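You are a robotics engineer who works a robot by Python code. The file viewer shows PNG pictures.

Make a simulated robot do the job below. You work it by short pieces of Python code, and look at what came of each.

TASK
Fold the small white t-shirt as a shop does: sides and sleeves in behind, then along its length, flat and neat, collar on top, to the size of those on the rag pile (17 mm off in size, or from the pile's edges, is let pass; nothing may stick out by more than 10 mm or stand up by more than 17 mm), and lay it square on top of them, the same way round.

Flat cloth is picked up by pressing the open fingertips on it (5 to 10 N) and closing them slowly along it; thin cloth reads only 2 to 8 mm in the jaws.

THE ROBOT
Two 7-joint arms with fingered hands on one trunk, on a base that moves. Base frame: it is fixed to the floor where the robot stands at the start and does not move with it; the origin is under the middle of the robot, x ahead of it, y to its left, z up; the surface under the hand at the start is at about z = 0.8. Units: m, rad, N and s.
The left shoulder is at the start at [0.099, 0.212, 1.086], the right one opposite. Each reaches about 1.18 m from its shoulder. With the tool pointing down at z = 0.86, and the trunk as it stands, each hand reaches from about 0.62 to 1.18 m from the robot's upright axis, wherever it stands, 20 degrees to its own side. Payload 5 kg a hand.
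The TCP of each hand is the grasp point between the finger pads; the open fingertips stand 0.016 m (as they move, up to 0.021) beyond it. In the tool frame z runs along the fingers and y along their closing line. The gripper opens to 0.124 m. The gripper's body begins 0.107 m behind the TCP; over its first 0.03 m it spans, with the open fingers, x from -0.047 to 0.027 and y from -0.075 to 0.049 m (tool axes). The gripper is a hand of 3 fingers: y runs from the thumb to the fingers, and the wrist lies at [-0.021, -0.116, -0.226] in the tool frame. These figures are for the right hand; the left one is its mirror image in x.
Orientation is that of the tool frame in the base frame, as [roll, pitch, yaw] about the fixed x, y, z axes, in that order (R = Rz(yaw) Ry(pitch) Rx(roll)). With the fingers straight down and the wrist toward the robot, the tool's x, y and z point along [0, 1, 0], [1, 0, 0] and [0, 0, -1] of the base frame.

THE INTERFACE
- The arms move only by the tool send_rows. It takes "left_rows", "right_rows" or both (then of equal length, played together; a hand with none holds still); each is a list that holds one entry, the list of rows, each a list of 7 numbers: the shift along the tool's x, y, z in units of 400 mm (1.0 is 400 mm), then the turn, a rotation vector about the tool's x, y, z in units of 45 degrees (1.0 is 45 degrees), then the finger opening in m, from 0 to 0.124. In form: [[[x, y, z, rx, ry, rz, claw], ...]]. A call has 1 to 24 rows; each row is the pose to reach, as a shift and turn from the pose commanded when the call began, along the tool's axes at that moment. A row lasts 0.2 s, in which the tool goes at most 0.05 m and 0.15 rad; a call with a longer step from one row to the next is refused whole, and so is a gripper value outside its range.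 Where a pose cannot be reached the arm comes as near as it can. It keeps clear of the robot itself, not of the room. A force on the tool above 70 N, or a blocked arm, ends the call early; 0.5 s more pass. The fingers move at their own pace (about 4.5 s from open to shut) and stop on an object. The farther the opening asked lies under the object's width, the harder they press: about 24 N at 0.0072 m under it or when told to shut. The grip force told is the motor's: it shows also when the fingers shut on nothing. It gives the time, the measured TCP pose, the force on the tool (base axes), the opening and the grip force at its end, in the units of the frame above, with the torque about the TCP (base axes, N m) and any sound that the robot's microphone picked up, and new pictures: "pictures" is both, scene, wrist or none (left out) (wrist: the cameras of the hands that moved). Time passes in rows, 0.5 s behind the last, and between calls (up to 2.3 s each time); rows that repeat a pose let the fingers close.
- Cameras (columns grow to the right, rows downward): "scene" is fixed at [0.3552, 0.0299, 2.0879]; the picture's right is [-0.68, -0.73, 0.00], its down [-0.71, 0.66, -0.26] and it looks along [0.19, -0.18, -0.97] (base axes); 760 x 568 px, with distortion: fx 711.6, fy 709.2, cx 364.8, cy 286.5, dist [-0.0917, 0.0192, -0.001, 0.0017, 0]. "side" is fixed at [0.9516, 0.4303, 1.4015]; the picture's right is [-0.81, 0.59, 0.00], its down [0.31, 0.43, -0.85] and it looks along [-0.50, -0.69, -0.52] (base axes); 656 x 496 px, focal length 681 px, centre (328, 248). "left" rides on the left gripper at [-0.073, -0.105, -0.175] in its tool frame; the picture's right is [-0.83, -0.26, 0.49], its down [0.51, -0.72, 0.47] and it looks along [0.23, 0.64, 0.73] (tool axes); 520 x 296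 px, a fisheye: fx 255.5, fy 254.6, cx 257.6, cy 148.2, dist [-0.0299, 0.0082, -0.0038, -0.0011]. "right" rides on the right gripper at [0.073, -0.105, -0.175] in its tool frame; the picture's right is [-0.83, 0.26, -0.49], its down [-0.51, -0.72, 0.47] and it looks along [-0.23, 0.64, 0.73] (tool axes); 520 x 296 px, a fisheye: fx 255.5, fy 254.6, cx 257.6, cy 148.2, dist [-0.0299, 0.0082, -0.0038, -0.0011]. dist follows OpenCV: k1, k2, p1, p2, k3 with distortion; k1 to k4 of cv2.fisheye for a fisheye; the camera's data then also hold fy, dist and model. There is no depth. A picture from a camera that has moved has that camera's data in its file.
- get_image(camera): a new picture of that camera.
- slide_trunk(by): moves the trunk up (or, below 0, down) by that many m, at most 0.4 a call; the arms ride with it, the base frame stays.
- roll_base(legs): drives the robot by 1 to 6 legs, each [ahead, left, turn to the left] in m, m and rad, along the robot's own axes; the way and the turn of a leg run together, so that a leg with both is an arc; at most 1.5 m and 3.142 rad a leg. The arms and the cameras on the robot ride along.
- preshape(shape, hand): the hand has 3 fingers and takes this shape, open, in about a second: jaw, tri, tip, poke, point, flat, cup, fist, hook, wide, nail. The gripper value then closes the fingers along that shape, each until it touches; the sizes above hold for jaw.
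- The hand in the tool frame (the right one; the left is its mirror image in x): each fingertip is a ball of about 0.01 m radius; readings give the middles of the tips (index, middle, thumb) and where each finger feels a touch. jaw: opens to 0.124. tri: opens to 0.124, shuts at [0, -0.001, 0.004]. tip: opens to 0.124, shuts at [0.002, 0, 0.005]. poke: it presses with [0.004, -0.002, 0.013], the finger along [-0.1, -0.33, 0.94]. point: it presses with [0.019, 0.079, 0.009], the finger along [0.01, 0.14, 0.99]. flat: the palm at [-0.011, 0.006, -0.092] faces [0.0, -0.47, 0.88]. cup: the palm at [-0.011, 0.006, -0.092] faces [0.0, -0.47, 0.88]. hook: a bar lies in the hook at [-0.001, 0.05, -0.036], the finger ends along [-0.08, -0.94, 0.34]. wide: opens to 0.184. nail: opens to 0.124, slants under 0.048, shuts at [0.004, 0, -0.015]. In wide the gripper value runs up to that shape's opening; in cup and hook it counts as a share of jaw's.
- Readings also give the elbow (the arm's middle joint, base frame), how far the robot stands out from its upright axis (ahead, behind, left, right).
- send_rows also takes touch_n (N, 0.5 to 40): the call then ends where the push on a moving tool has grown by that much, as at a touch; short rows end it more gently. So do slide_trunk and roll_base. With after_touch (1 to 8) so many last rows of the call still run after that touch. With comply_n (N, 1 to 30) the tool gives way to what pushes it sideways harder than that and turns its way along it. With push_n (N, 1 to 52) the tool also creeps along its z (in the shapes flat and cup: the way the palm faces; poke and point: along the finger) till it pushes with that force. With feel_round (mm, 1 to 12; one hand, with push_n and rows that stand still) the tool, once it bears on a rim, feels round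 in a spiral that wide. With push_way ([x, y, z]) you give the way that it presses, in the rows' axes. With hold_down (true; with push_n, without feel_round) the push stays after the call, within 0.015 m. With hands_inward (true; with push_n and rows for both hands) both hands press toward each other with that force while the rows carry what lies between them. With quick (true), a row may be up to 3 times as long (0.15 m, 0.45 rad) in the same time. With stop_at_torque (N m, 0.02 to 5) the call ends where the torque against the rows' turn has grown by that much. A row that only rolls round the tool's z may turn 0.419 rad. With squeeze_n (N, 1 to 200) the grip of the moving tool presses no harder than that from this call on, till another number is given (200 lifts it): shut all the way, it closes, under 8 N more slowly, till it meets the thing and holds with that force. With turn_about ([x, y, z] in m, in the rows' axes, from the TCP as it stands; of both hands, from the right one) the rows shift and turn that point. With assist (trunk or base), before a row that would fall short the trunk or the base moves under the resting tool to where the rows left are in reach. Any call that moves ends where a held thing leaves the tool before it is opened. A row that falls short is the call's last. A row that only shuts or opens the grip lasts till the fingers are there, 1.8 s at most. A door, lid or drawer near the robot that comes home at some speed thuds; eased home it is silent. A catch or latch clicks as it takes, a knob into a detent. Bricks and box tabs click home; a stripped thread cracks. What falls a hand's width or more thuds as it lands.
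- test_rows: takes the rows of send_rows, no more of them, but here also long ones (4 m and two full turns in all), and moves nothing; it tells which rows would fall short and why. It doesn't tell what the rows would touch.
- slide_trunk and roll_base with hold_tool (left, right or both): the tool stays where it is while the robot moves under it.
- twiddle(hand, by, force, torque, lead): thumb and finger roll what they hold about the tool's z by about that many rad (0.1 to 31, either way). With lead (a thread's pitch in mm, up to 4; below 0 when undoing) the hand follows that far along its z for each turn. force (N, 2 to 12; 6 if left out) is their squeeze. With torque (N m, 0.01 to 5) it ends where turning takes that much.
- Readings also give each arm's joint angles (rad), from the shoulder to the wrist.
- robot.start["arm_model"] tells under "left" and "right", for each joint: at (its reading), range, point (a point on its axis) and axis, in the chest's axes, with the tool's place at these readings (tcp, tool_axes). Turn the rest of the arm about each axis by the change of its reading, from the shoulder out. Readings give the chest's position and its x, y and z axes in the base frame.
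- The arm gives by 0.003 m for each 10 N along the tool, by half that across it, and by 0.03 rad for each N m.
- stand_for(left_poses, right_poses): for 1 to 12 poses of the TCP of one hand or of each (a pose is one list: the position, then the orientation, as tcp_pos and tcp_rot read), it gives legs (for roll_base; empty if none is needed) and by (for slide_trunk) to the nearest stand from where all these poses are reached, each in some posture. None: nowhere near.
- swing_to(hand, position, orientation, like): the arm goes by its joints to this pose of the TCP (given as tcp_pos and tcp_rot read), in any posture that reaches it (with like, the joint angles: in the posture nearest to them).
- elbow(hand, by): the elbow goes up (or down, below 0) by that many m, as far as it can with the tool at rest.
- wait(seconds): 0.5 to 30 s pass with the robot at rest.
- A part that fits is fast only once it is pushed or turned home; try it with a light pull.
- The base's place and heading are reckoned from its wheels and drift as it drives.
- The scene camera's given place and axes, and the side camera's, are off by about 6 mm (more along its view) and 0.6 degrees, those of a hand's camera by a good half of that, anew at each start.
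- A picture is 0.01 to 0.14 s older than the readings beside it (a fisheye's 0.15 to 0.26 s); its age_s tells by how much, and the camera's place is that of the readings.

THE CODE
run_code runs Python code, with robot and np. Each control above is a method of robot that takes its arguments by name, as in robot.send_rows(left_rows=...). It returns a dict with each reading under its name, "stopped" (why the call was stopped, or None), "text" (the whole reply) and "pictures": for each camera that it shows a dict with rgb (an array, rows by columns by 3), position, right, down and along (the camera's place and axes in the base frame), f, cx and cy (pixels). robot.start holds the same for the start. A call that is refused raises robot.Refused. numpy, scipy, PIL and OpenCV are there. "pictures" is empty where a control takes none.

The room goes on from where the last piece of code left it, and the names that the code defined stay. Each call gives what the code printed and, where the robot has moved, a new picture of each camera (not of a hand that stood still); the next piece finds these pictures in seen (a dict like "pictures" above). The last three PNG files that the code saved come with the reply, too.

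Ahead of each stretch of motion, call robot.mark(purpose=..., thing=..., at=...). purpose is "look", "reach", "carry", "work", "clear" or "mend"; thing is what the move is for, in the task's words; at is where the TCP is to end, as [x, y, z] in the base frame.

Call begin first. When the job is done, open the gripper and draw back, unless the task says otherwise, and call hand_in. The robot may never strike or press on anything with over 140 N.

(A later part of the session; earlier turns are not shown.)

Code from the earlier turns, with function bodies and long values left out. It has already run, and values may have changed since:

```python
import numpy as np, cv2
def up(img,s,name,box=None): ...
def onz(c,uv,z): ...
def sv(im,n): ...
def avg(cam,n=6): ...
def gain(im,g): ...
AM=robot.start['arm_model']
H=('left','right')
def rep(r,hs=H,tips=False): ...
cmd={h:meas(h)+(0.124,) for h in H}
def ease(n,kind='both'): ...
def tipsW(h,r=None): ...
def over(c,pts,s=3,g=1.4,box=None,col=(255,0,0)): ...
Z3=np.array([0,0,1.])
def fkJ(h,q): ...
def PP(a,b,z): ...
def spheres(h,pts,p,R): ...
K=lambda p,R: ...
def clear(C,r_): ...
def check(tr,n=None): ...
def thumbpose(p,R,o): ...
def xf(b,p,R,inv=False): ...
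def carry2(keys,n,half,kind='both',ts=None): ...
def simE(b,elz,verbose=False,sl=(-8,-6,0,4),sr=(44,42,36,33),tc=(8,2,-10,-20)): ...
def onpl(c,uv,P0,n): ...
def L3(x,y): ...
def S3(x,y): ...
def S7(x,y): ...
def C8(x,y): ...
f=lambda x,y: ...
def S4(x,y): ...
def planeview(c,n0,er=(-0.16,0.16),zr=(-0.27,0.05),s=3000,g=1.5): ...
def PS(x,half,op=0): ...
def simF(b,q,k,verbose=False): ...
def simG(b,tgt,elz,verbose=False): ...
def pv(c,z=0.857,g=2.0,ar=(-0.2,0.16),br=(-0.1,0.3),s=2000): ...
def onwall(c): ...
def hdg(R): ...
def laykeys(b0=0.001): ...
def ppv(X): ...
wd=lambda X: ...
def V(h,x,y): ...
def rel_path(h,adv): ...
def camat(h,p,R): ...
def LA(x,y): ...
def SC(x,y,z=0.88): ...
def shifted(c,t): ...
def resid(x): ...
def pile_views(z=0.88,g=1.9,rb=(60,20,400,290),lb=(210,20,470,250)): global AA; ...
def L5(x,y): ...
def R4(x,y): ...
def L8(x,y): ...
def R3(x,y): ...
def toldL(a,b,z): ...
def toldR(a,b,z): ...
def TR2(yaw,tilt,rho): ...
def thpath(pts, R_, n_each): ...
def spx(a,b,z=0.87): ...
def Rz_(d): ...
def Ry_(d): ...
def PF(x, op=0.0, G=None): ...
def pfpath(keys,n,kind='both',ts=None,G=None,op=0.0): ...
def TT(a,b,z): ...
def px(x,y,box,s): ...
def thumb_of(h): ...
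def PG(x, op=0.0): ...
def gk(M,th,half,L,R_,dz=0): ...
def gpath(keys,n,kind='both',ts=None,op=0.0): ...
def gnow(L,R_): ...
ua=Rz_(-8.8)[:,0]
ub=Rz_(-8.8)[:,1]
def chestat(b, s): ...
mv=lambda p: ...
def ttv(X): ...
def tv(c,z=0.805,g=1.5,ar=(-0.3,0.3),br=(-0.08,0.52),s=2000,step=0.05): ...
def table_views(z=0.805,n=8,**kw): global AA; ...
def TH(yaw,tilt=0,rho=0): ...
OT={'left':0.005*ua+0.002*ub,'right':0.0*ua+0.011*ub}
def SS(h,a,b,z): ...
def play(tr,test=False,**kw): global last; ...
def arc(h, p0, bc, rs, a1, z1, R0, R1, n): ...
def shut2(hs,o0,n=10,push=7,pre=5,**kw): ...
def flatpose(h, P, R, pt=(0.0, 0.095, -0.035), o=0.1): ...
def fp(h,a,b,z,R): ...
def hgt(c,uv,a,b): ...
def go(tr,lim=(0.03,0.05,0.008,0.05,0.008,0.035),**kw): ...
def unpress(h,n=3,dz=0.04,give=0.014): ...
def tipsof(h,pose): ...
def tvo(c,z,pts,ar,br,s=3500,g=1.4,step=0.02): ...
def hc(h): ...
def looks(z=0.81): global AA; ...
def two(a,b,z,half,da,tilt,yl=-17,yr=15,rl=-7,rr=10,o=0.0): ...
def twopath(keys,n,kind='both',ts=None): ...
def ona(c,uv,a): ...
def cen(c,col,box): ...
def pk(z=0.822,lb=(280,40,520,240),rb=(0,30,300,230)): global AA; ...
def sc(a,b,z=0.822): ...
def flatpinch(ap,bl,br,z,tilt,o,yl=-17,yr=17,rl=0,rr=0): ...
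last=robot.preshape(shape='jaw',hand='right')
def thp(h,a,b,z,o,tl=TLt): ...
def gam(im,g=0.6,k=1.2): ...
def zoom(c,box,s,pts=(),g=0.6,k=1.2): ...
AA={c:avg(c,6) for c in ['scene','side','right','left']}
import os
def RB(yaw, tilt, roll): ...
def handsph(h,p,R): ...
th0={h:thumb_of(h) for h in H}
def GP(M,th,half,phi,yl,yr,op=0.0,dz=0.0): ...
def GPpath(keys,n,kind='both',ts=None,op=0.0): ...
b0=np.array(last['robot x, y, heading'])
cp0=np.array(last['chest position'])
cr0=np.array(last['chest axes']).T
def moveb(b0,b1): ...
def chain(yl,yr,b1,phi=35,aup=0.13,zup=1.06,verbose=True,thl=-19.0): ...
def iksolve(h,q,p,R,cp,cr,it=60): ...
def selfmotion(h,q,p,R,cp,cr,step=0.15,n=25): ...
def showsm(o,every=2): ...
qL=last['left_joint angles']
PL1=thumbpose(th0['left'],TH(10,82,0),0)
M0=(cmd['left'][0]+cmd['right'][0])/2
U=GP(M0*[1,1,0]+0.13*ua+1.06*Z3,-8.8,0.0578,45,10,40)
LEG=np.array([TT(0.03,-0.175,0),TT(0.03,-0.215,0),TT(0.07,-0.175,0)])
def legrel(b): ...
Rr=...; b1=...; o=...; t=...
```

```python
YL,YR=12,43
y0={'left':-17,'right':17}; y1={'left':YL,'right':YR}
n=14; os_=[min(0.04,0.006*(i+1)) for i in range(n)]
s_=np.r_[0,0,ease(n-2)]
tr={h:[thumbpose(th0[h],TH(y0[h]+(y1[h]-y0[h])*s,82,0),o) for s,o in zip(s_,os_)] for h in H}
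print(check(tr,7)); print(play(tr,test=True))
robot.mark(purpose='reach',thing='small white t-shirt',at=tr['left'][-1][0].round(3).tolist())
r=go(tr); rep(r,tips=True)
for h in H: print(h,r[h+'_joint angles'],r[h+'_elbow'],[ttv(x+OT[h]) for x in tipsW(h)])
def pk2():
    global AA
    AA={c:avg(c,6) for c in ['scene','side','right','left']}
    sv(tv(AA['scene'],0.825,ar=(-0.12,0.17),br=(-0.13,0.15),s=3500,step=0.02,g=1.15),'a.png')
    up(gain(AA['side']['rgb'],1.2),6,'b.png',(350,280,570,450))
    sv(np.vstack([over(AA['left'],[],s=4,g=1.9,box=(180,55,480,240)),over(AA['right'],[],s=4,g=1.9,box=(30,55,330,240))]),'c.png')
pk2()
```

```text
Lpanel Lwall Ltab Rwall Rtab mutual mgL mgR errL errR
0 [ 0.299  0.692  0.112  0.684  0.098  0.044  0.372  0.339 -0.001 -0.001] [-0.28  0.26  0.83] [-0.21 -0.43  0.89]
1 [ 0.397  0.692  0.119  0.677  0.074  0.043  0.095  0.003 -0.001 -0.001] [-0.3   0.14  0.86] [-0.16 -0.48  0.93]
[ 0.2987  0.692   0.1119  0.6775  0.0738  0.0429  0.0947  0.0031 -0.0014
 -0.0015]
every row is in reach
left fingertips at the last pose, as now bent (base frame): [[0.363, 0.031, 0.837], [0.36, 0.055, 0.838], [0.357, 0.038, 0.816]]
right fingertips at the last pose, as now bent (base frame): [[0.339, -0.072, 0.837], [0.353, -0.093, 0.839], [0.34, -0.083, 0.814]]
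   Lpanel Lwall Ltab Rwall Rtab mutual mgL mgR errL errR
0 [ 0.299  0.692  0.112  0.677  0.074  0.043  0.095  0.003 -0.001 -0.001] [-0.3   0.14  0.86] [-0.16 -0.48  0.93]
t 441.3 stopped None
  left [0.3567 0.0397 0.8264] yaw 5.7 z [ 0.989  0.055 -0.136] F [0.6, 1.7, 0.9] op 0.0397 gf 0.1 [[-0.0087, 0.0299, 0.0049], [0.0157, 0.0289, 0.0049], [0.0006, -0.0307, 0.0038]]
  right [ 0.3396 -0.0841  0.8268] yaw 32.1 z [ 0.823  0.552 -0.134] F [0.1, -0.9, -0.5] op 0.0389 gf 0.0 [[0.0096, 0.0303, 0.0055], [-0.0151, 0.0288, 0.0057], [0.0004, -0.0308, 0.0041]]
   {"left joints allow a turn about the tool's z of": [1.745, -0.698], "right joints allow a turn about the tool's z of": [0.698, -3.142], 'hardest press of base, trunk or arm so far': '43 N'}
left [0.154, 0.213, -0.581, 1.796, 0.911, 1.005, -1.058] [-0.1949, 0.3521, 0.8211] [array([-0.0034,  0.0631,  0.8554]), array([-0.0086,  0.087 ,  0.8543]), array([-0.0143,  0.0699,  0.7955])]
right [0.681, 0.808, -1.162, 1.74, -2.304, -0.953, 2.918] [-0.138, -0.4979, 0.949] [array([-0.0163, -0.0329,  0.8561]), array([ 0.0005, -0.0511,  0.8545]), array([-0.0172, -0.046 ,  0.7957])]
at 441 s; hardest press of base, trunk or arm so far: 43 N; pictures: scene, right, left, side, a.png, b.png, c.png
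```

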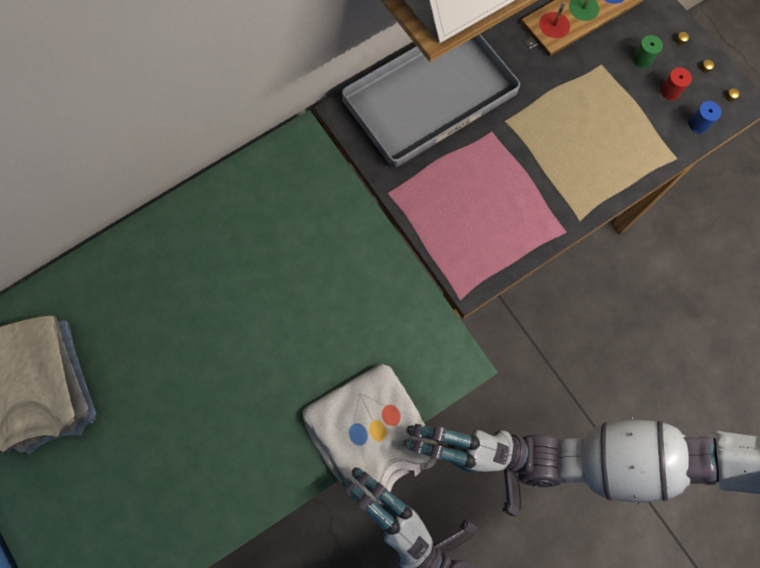

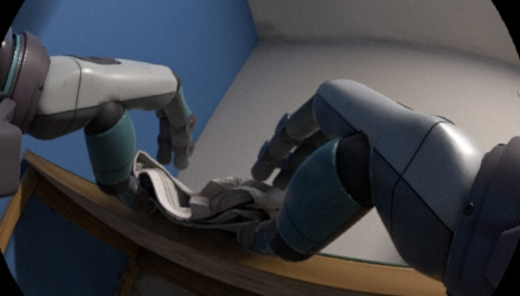

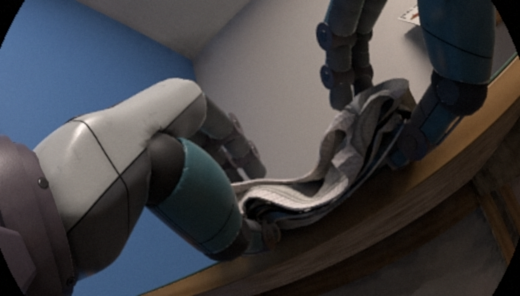

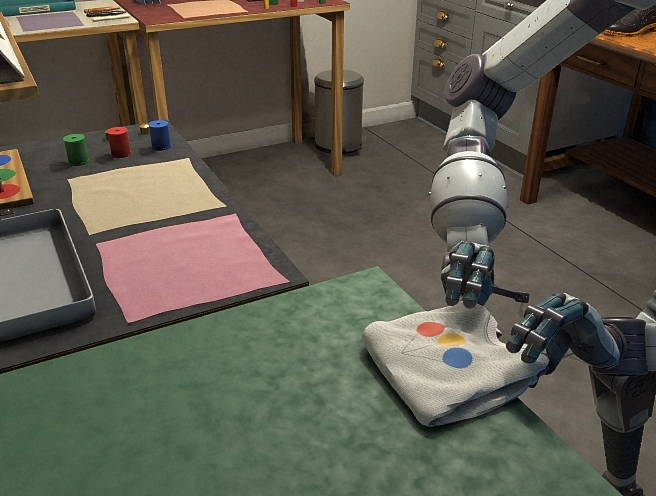

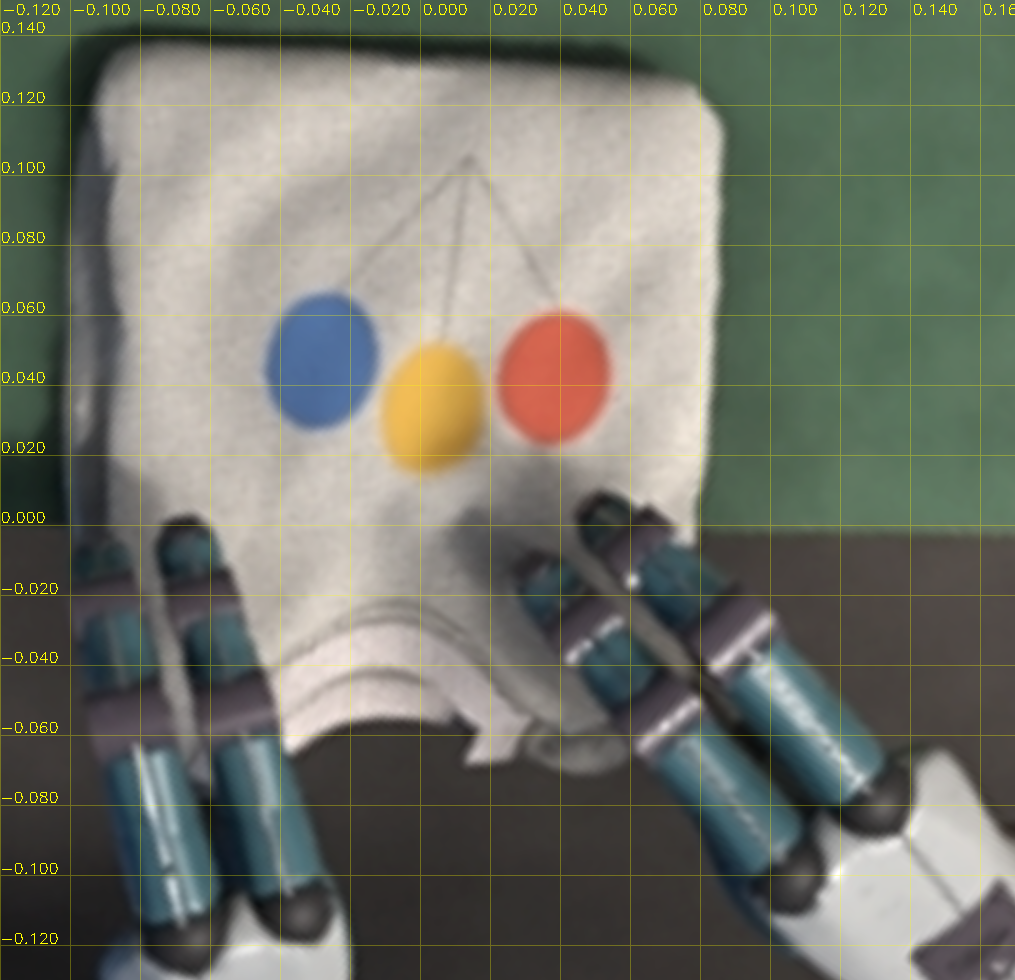

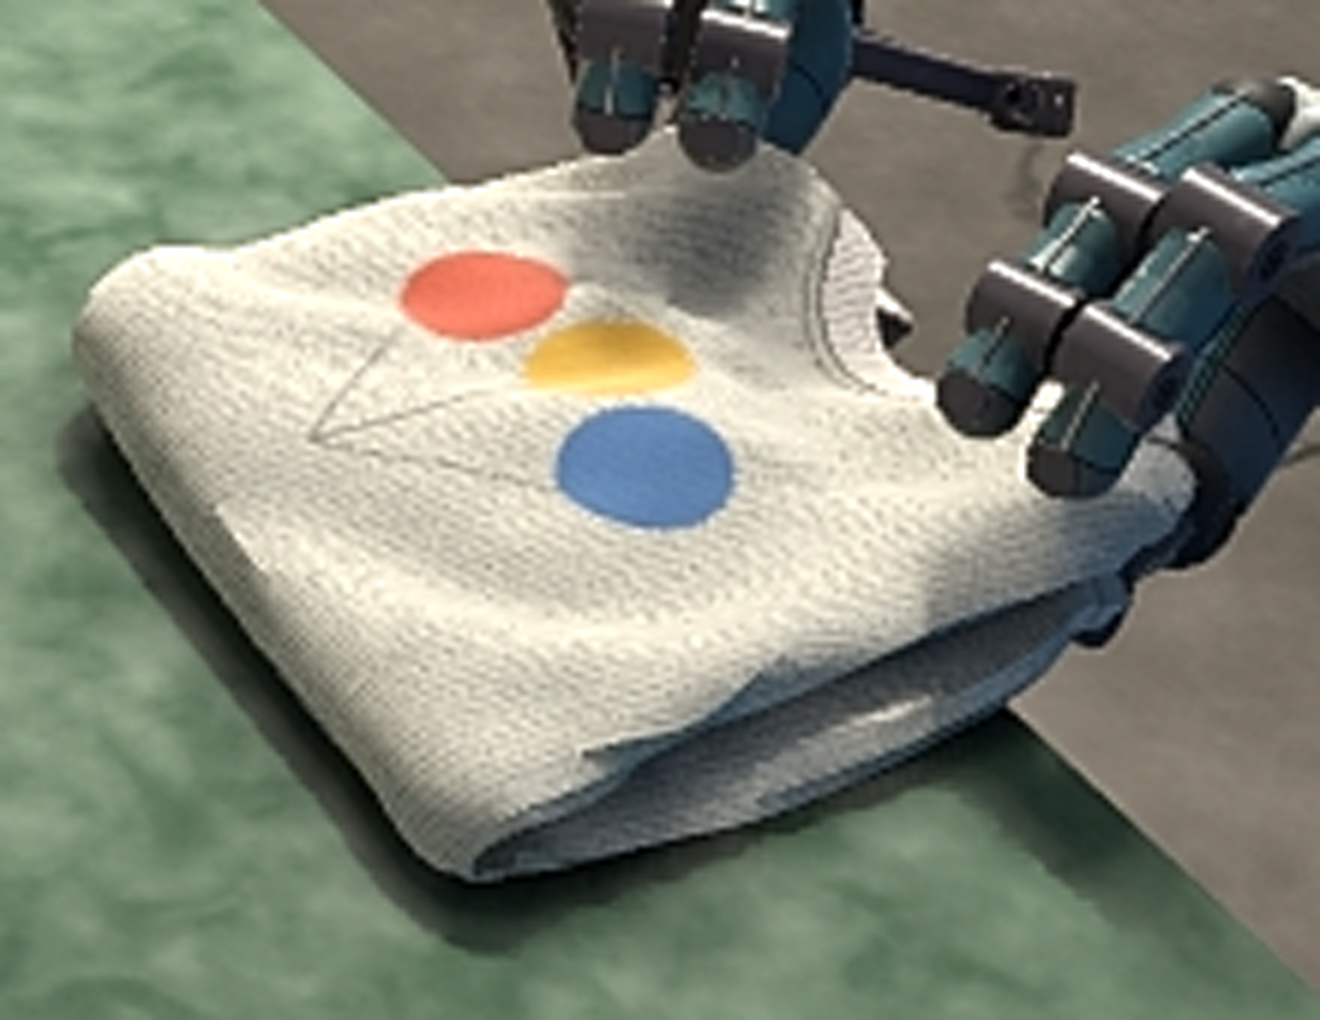

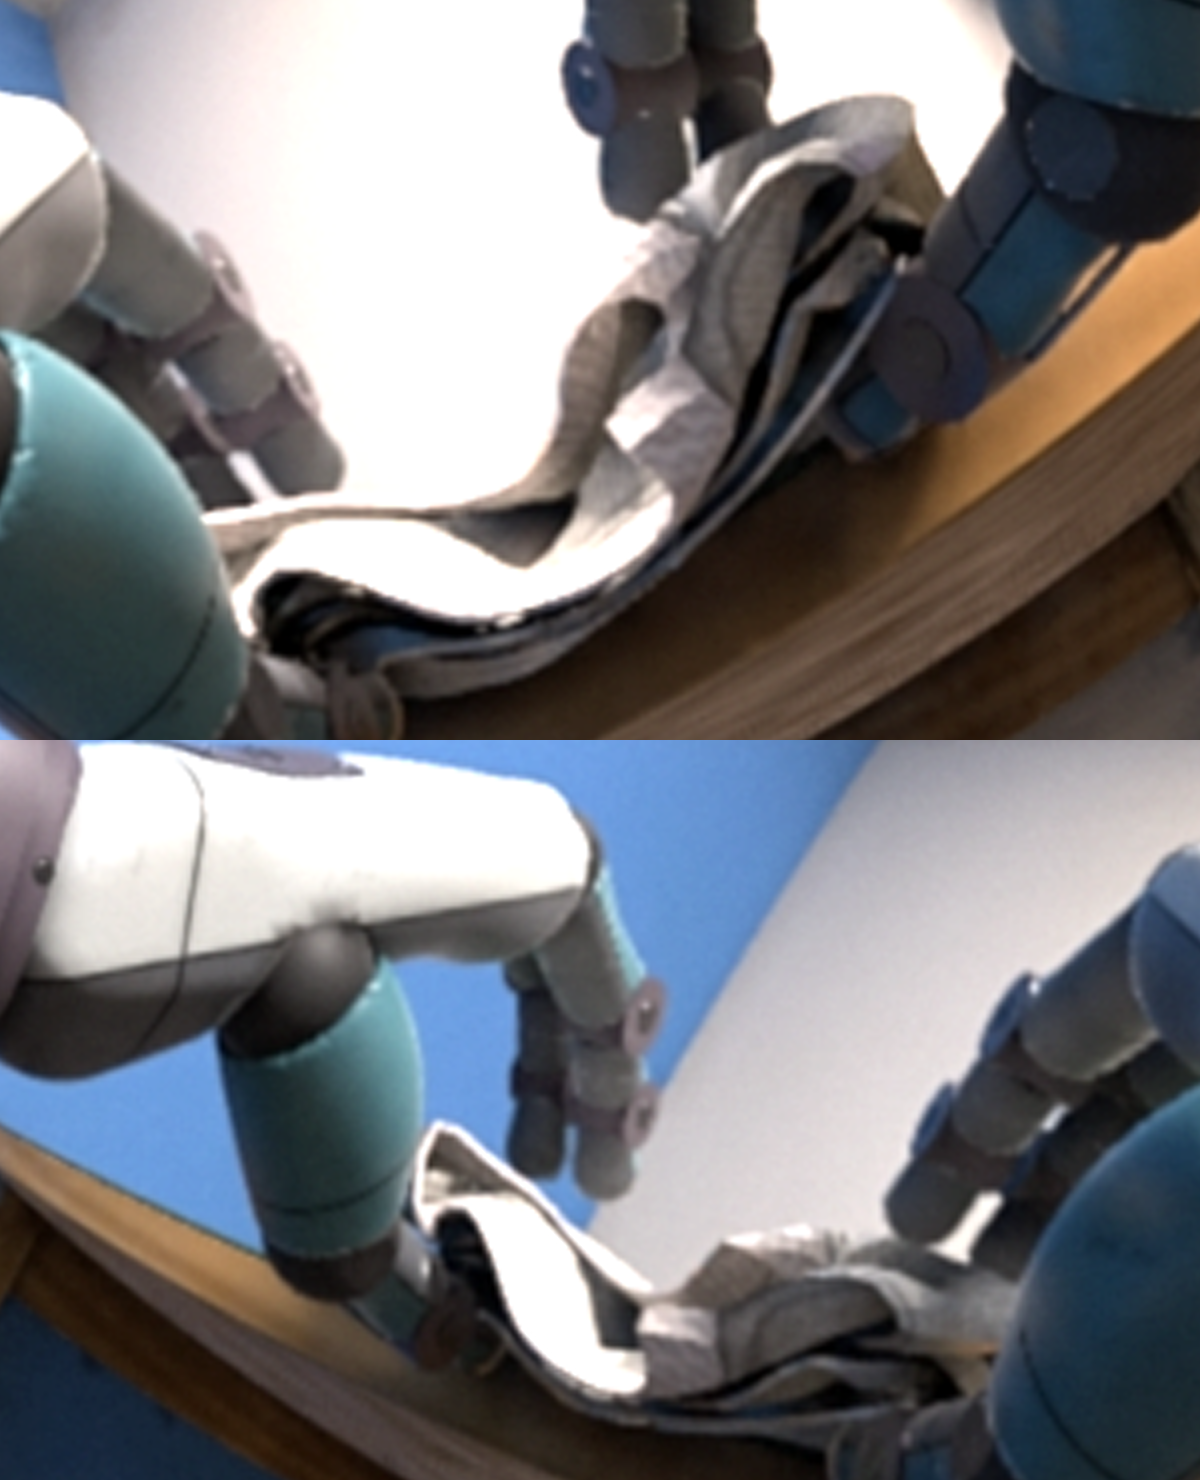

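```python
os_=[0.04,0.036,0.031,0.026,0.021,0.016,0.011,0.006,0,0,0]
sh=[0.4,0.8,1,1,1,1,1,1,1,1,1]
th1={'left':th0['left']-0.005*ub,'right':th0['right']}
tr={h:[thumbpose(th0[h]+(th1[h]-th0[h])*s,TH(y1[h],82,0),o) for s,o in zip(sh,os_)] for h in H}
robot.mark(purpose='reach',thing='small white t-shirt',at=tr['left'][-1][0].round(3).tolist())
r=go(tr); rep(r,tips=True)
for h in H: print(h,r[h+'_joint angles'],r[h+'_elbow'],[ttv(x+OT[h]) for x in tipsW(h)])
pk2()
```

```text
Lpanel Lwall Ltab Rwall Rtab mutual mgL mgR errL errR
0 [ 0.285  0.692  0.119  0.677  0.074  0.039  0.608  0.06  -0.    -0.   ] [-0.19  0.35  0.82] [-0.14 -0.49  0.94]
t 444.1 stopped None
  left [0.3531 0.0345 0.8075] yaw 5.7 z [ 0.989  0.054 -0.136] F [0.5, 1.5, 1.7] op 0.0 gf 24.1 [[-0.0077, 0.0112, 0.0063], [0.0157, 0.0071, 0.0048], [-0.0022, -0.0109, 0.0056]]
  right [ 0.3378 -0.0852  0.8082] yaw 32.5 z [ 0.824  0.551 -0.132] F [0.3, -0.7, 2.8] op 0.0 gf 23.5 [[0.0083, 0.0073, 0.0062], [-0.0146, 0.0101, 0.0063], [-0.0003, -0.015, 0.004]]
   {'left_mean force': [0.39, 1.66, 1.61], 'right_mean force': [-0.05, -0.55, 1.74], "left joints allow a turn about the tool's z of": [1.745, -0.873], "right joints allow a turn about the tool's z of": [0.524, -3.142], 'hardest press of base, trunk or arm so far': '43 N'}
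left [0.159, 0.204, -0.593, 1.747, 0.89, 1.038, -1.028] [-0.193, 0.3482, 0.819] [array([-0.0075,  0.0581,  0.8178]), array([-0.0143,  0.0805,  0.8138]), array([-0.0122,  0.0625,  0.796 ])]
right [0.703, 0.799, -1.21, 1.695, -2.299, -0.998, 2.92] [-0.1301, -0.495, 0.947] [array([-0.0188, -0.0368,  0.8146]), array([-0.003 , -0.0534,  0.8173]), array([-0.0168, -0.0466,  0.7928])]
at 444 s; hardest press of base, trunk or arm so far: 43 N; pictures: scene, right, left, side, a.png, b.png, c.png
```

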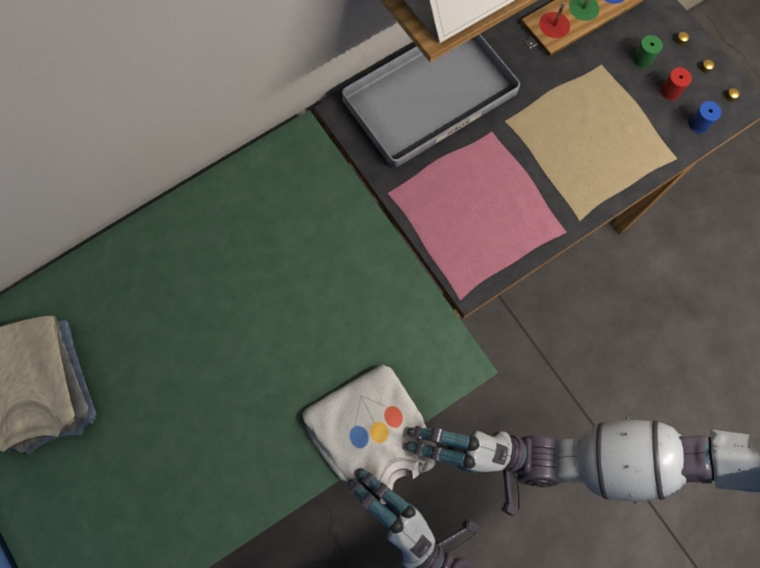

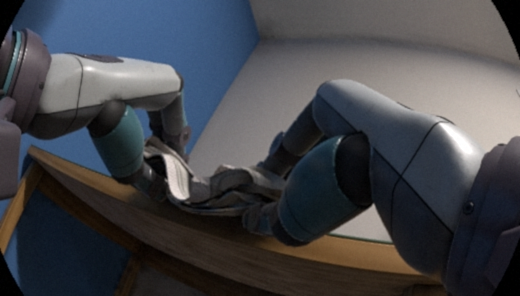

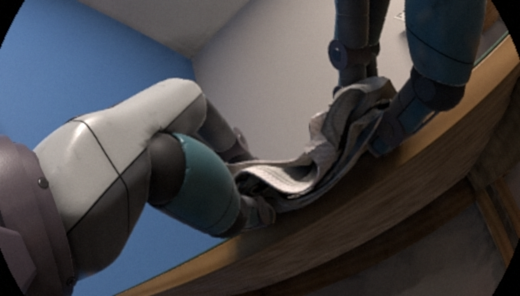

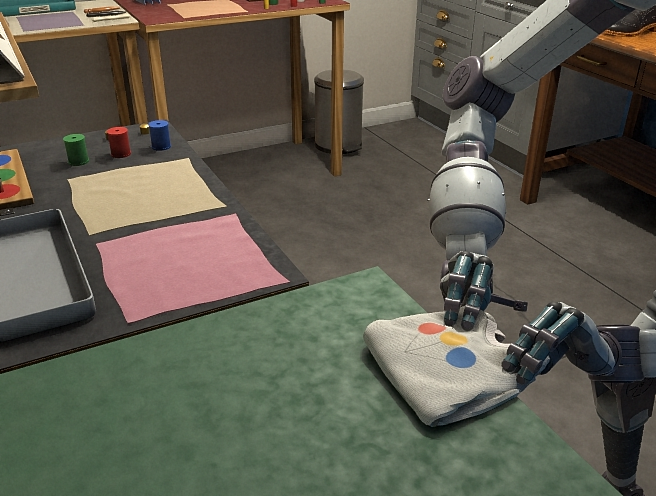

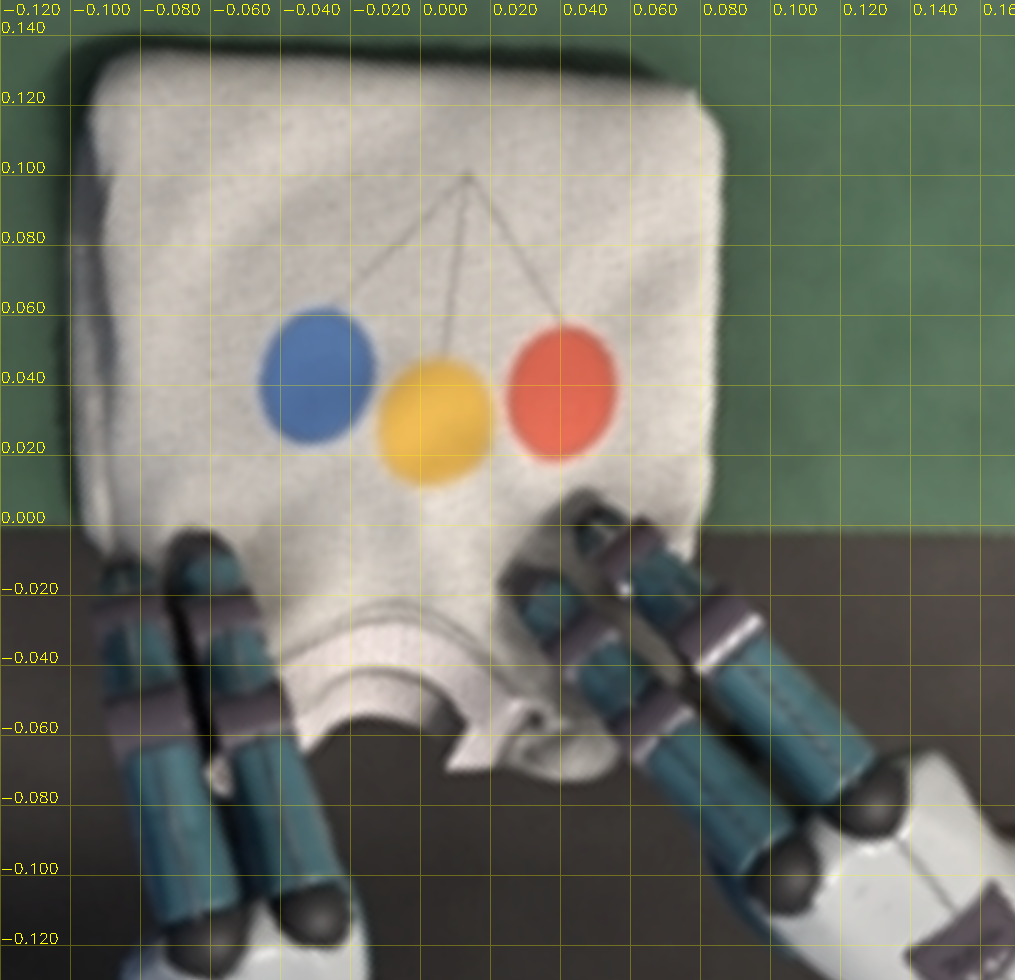

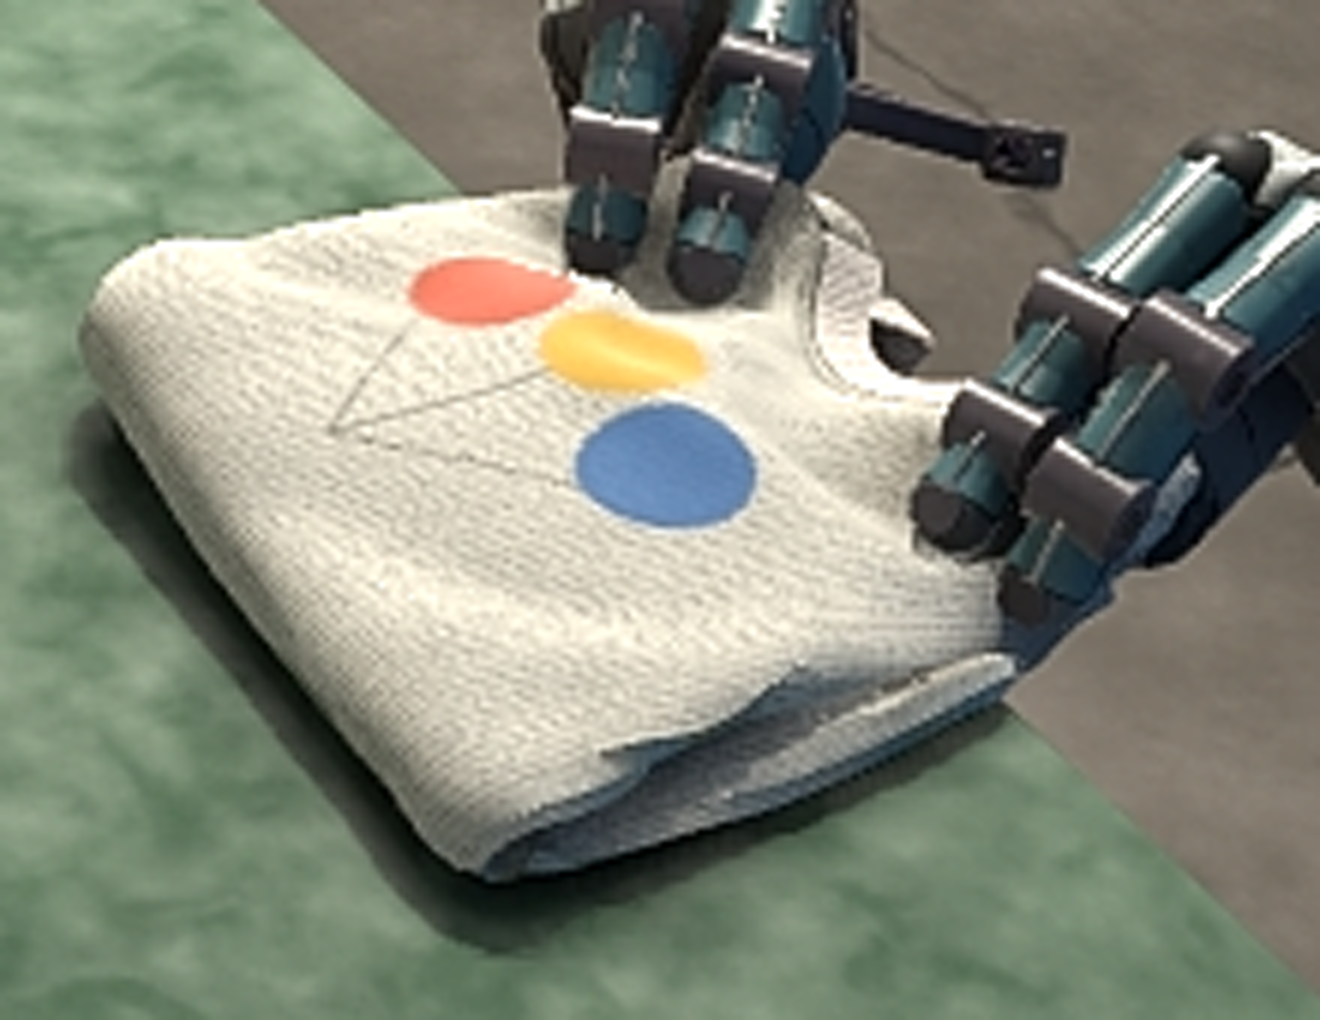

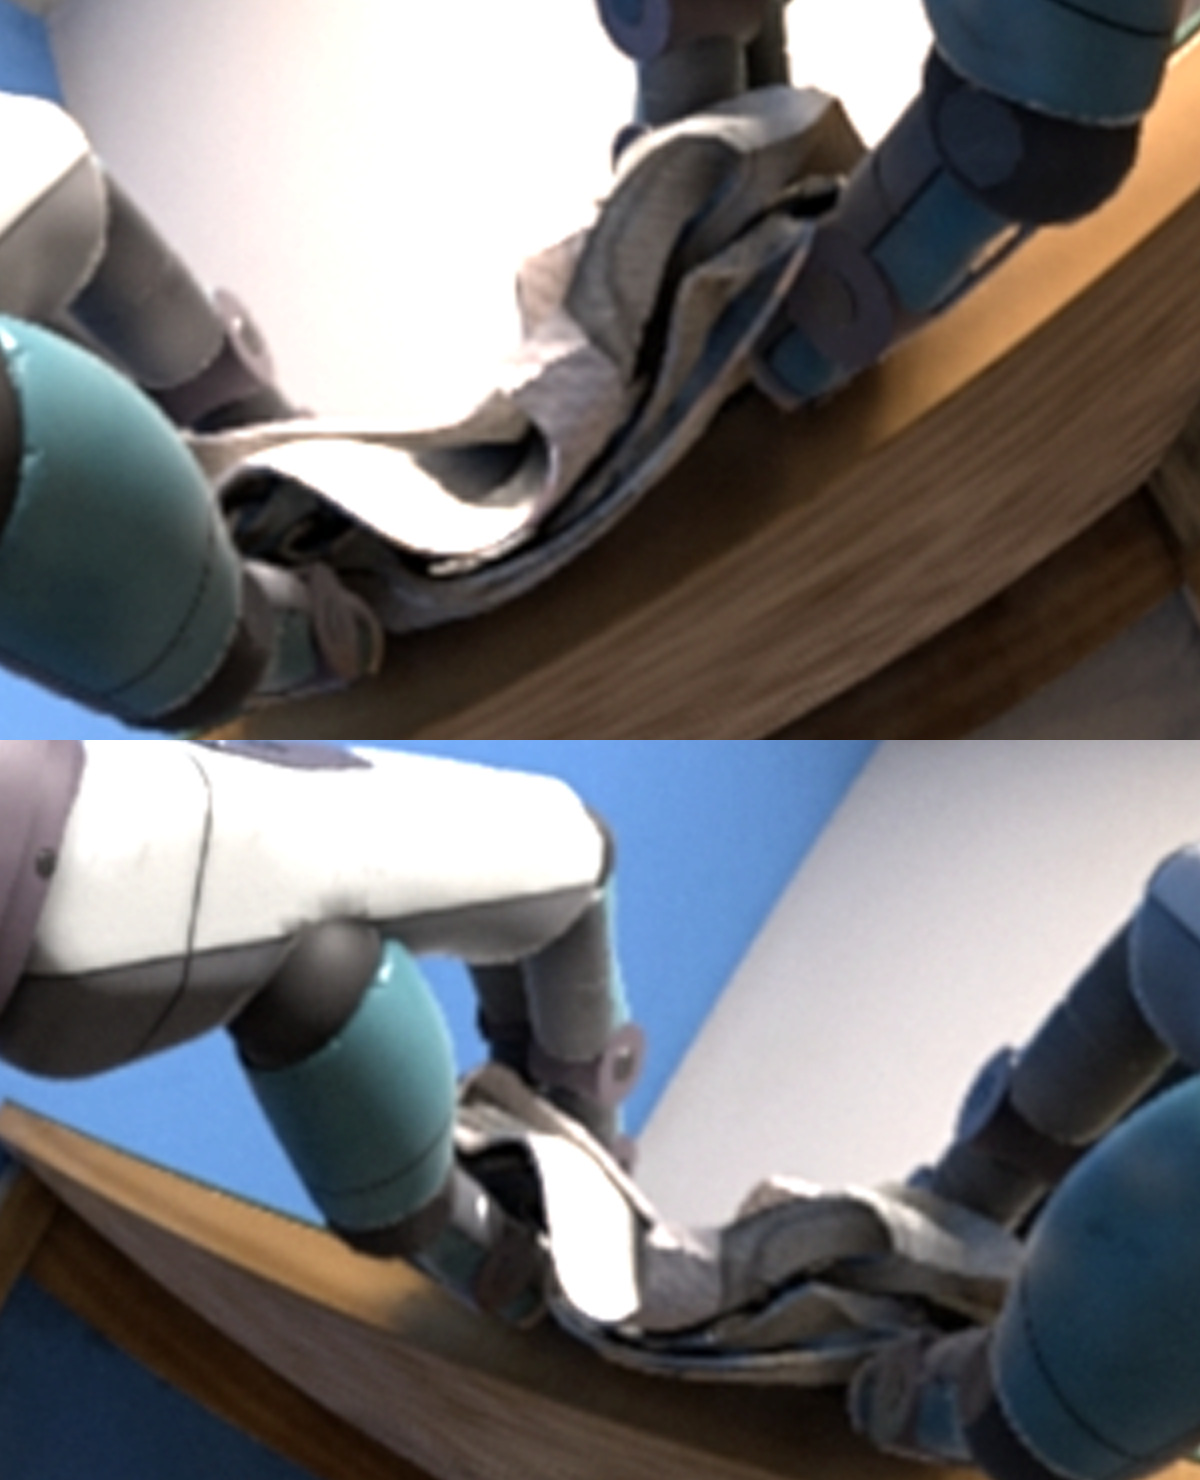

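```python
d=cmd['left'][0]-cmd['right'][0]; thP=np.degrees(np.arctan2(-d[0],d[1])); hf=np.hypot(d[0],d[1])/2; M0=(cmd['left'][0]+cmd['right'][0])/2
yl=-8.8+YL-thP; yr=-8.8+YR-thP; print(thP,hf,d[2],yl,yr)
k=lambda da,z,ph,half:list(M0*[1,1,0]+da*ua+z*Z3)+[thP,half,ph,yl,yr]
tr=GPpath([k(0,M0[2],0,hf),k(0.002,0.845,7,hf+0.002),k(0.018,0.888,17,hf+0.003),k(0.07,0.952,33,hf+0.003),k(0.12,1.005,42,hf+0.003),k(0.14,1.05,46,hf+0.003)],18,ts=[0,0.14,0.29,0.58,0.83,1])
print(check(tr,6)); print(play(tr,test=True))
robot.mark(purpose='carry',thing='small white t-shirt',at=tr['left'][-1][0].round(3).tolist())
r=go(tr); rep(r,tips=True)
for h in H: print(h,r[h+'_joint angles'],r[h+'_elbow'])
AA={c:avg(c,6) for c in ['scene','side','right','left']}
up(gain(AA['side']['rgb'],1.3),5,'a.png',(290,130,560,380))
sv(np.vstack([over(AA['left'],[],s=3,g=1.8,box=(160,30,520,296)),over(AA['right'],[],s=3,g=1.8,box=(0,30,360,296))]),'b.png')
```

```text
-7.667759513430284 0.06090269497109519 0.0 10.867759513430283 41.867759513430286
   Lpanel Lwall Ltab Rwall Rtab mutual mgL mgR errL errR
0 [ 0.288  0.665  0.121  0.65   0.075  0.041  0.362  0.083 -0.002 -0.002] [-0.27  0.25  0.83] [-0.15 -0.54  0.99]
1 [ 0.409  0.573  0.152  0.559  0.114  0.045  0.186  0.279 -0.001 -0.001] [-0.12  0.19  0.81] [-0.08 -0.57  1.06]
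2 [ 0.414  0.522  0.226  0.51   0.185  0.045  0.017  0.395 -0.002 -0.001] [0.   0.15 0.83] [-0.02 -0.59  1.16]
[ 0.2885  0.5222  0.1211  0.5099  0.0751  0.0407  0.0169  0.0828 -0.0018
 -0.0017]
every row is in reach
left fingertips at the last pose, as now bent (base frame): [[0.505, 0.009, 1.052], [0.5, 0.033, 1.053], [0.486, 0.018, 1.04]]
right fingertips at the last pose, as now bent (base frame): [[0.48, -0.1, 1.056], [0.491, -0.12, 1.046], [0.465, -0.108, 1.039]]
   Lpanel Lwall Ltab Rwall Rtab mutual mgL mgR errL errR
0 [ 0.288  0.522  0.121  0.51   0.075  0.041  0.017  0.083 -0.002 -0.002] [0.   0.15 0.83] [-0.02 -0.59  1.16]
t 448.3 stopped None
  left [0.4912 0.0172 1.0503] yaw -5.8 z [ 0.596  0.108 -0.796] F [0.1, 0.4, 0.0] op 0.0 gf 24.0 [[-0.0077, 0.0112, 0.0063], [0.0159, 0.0052, 0.004], [-0.0022, -0.0109, 0.0056]]
  right [ 0.4753 -0.1113  1.0507] yaw -1.4 z [ 0.501  0.602 -0.622] F [0.2, -0.3, -1.3] op 0.0 gf 24.4 [[0.0098, 0.0059, 0.006], [-0.0145, 0.0088, 0.0052], [-0.0008, -0.0165, 0.0039]]
   {"left joints allow a turn about the tool's z of": [0.175, -1.571], "right joints allow a turn about the tool's z of": [2.269, -5.411], 'hardest press of base, trunk or arm so far': '43 N'}
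left [0.803, 0.215, -0.576, 2.236, 2.662, 1.501, -2.609] [0.1002, 0.3032, 0.8631]
right [1.449, 1.03, -1.363, 2.117, -0.197, -0.414, 1.967] [-0.019, -0.587, 1.1531]
at 449 s; hardest press of base, trunk or arm so far: 43 N; pictures: scene, right, left, side, a.png, b.png
```

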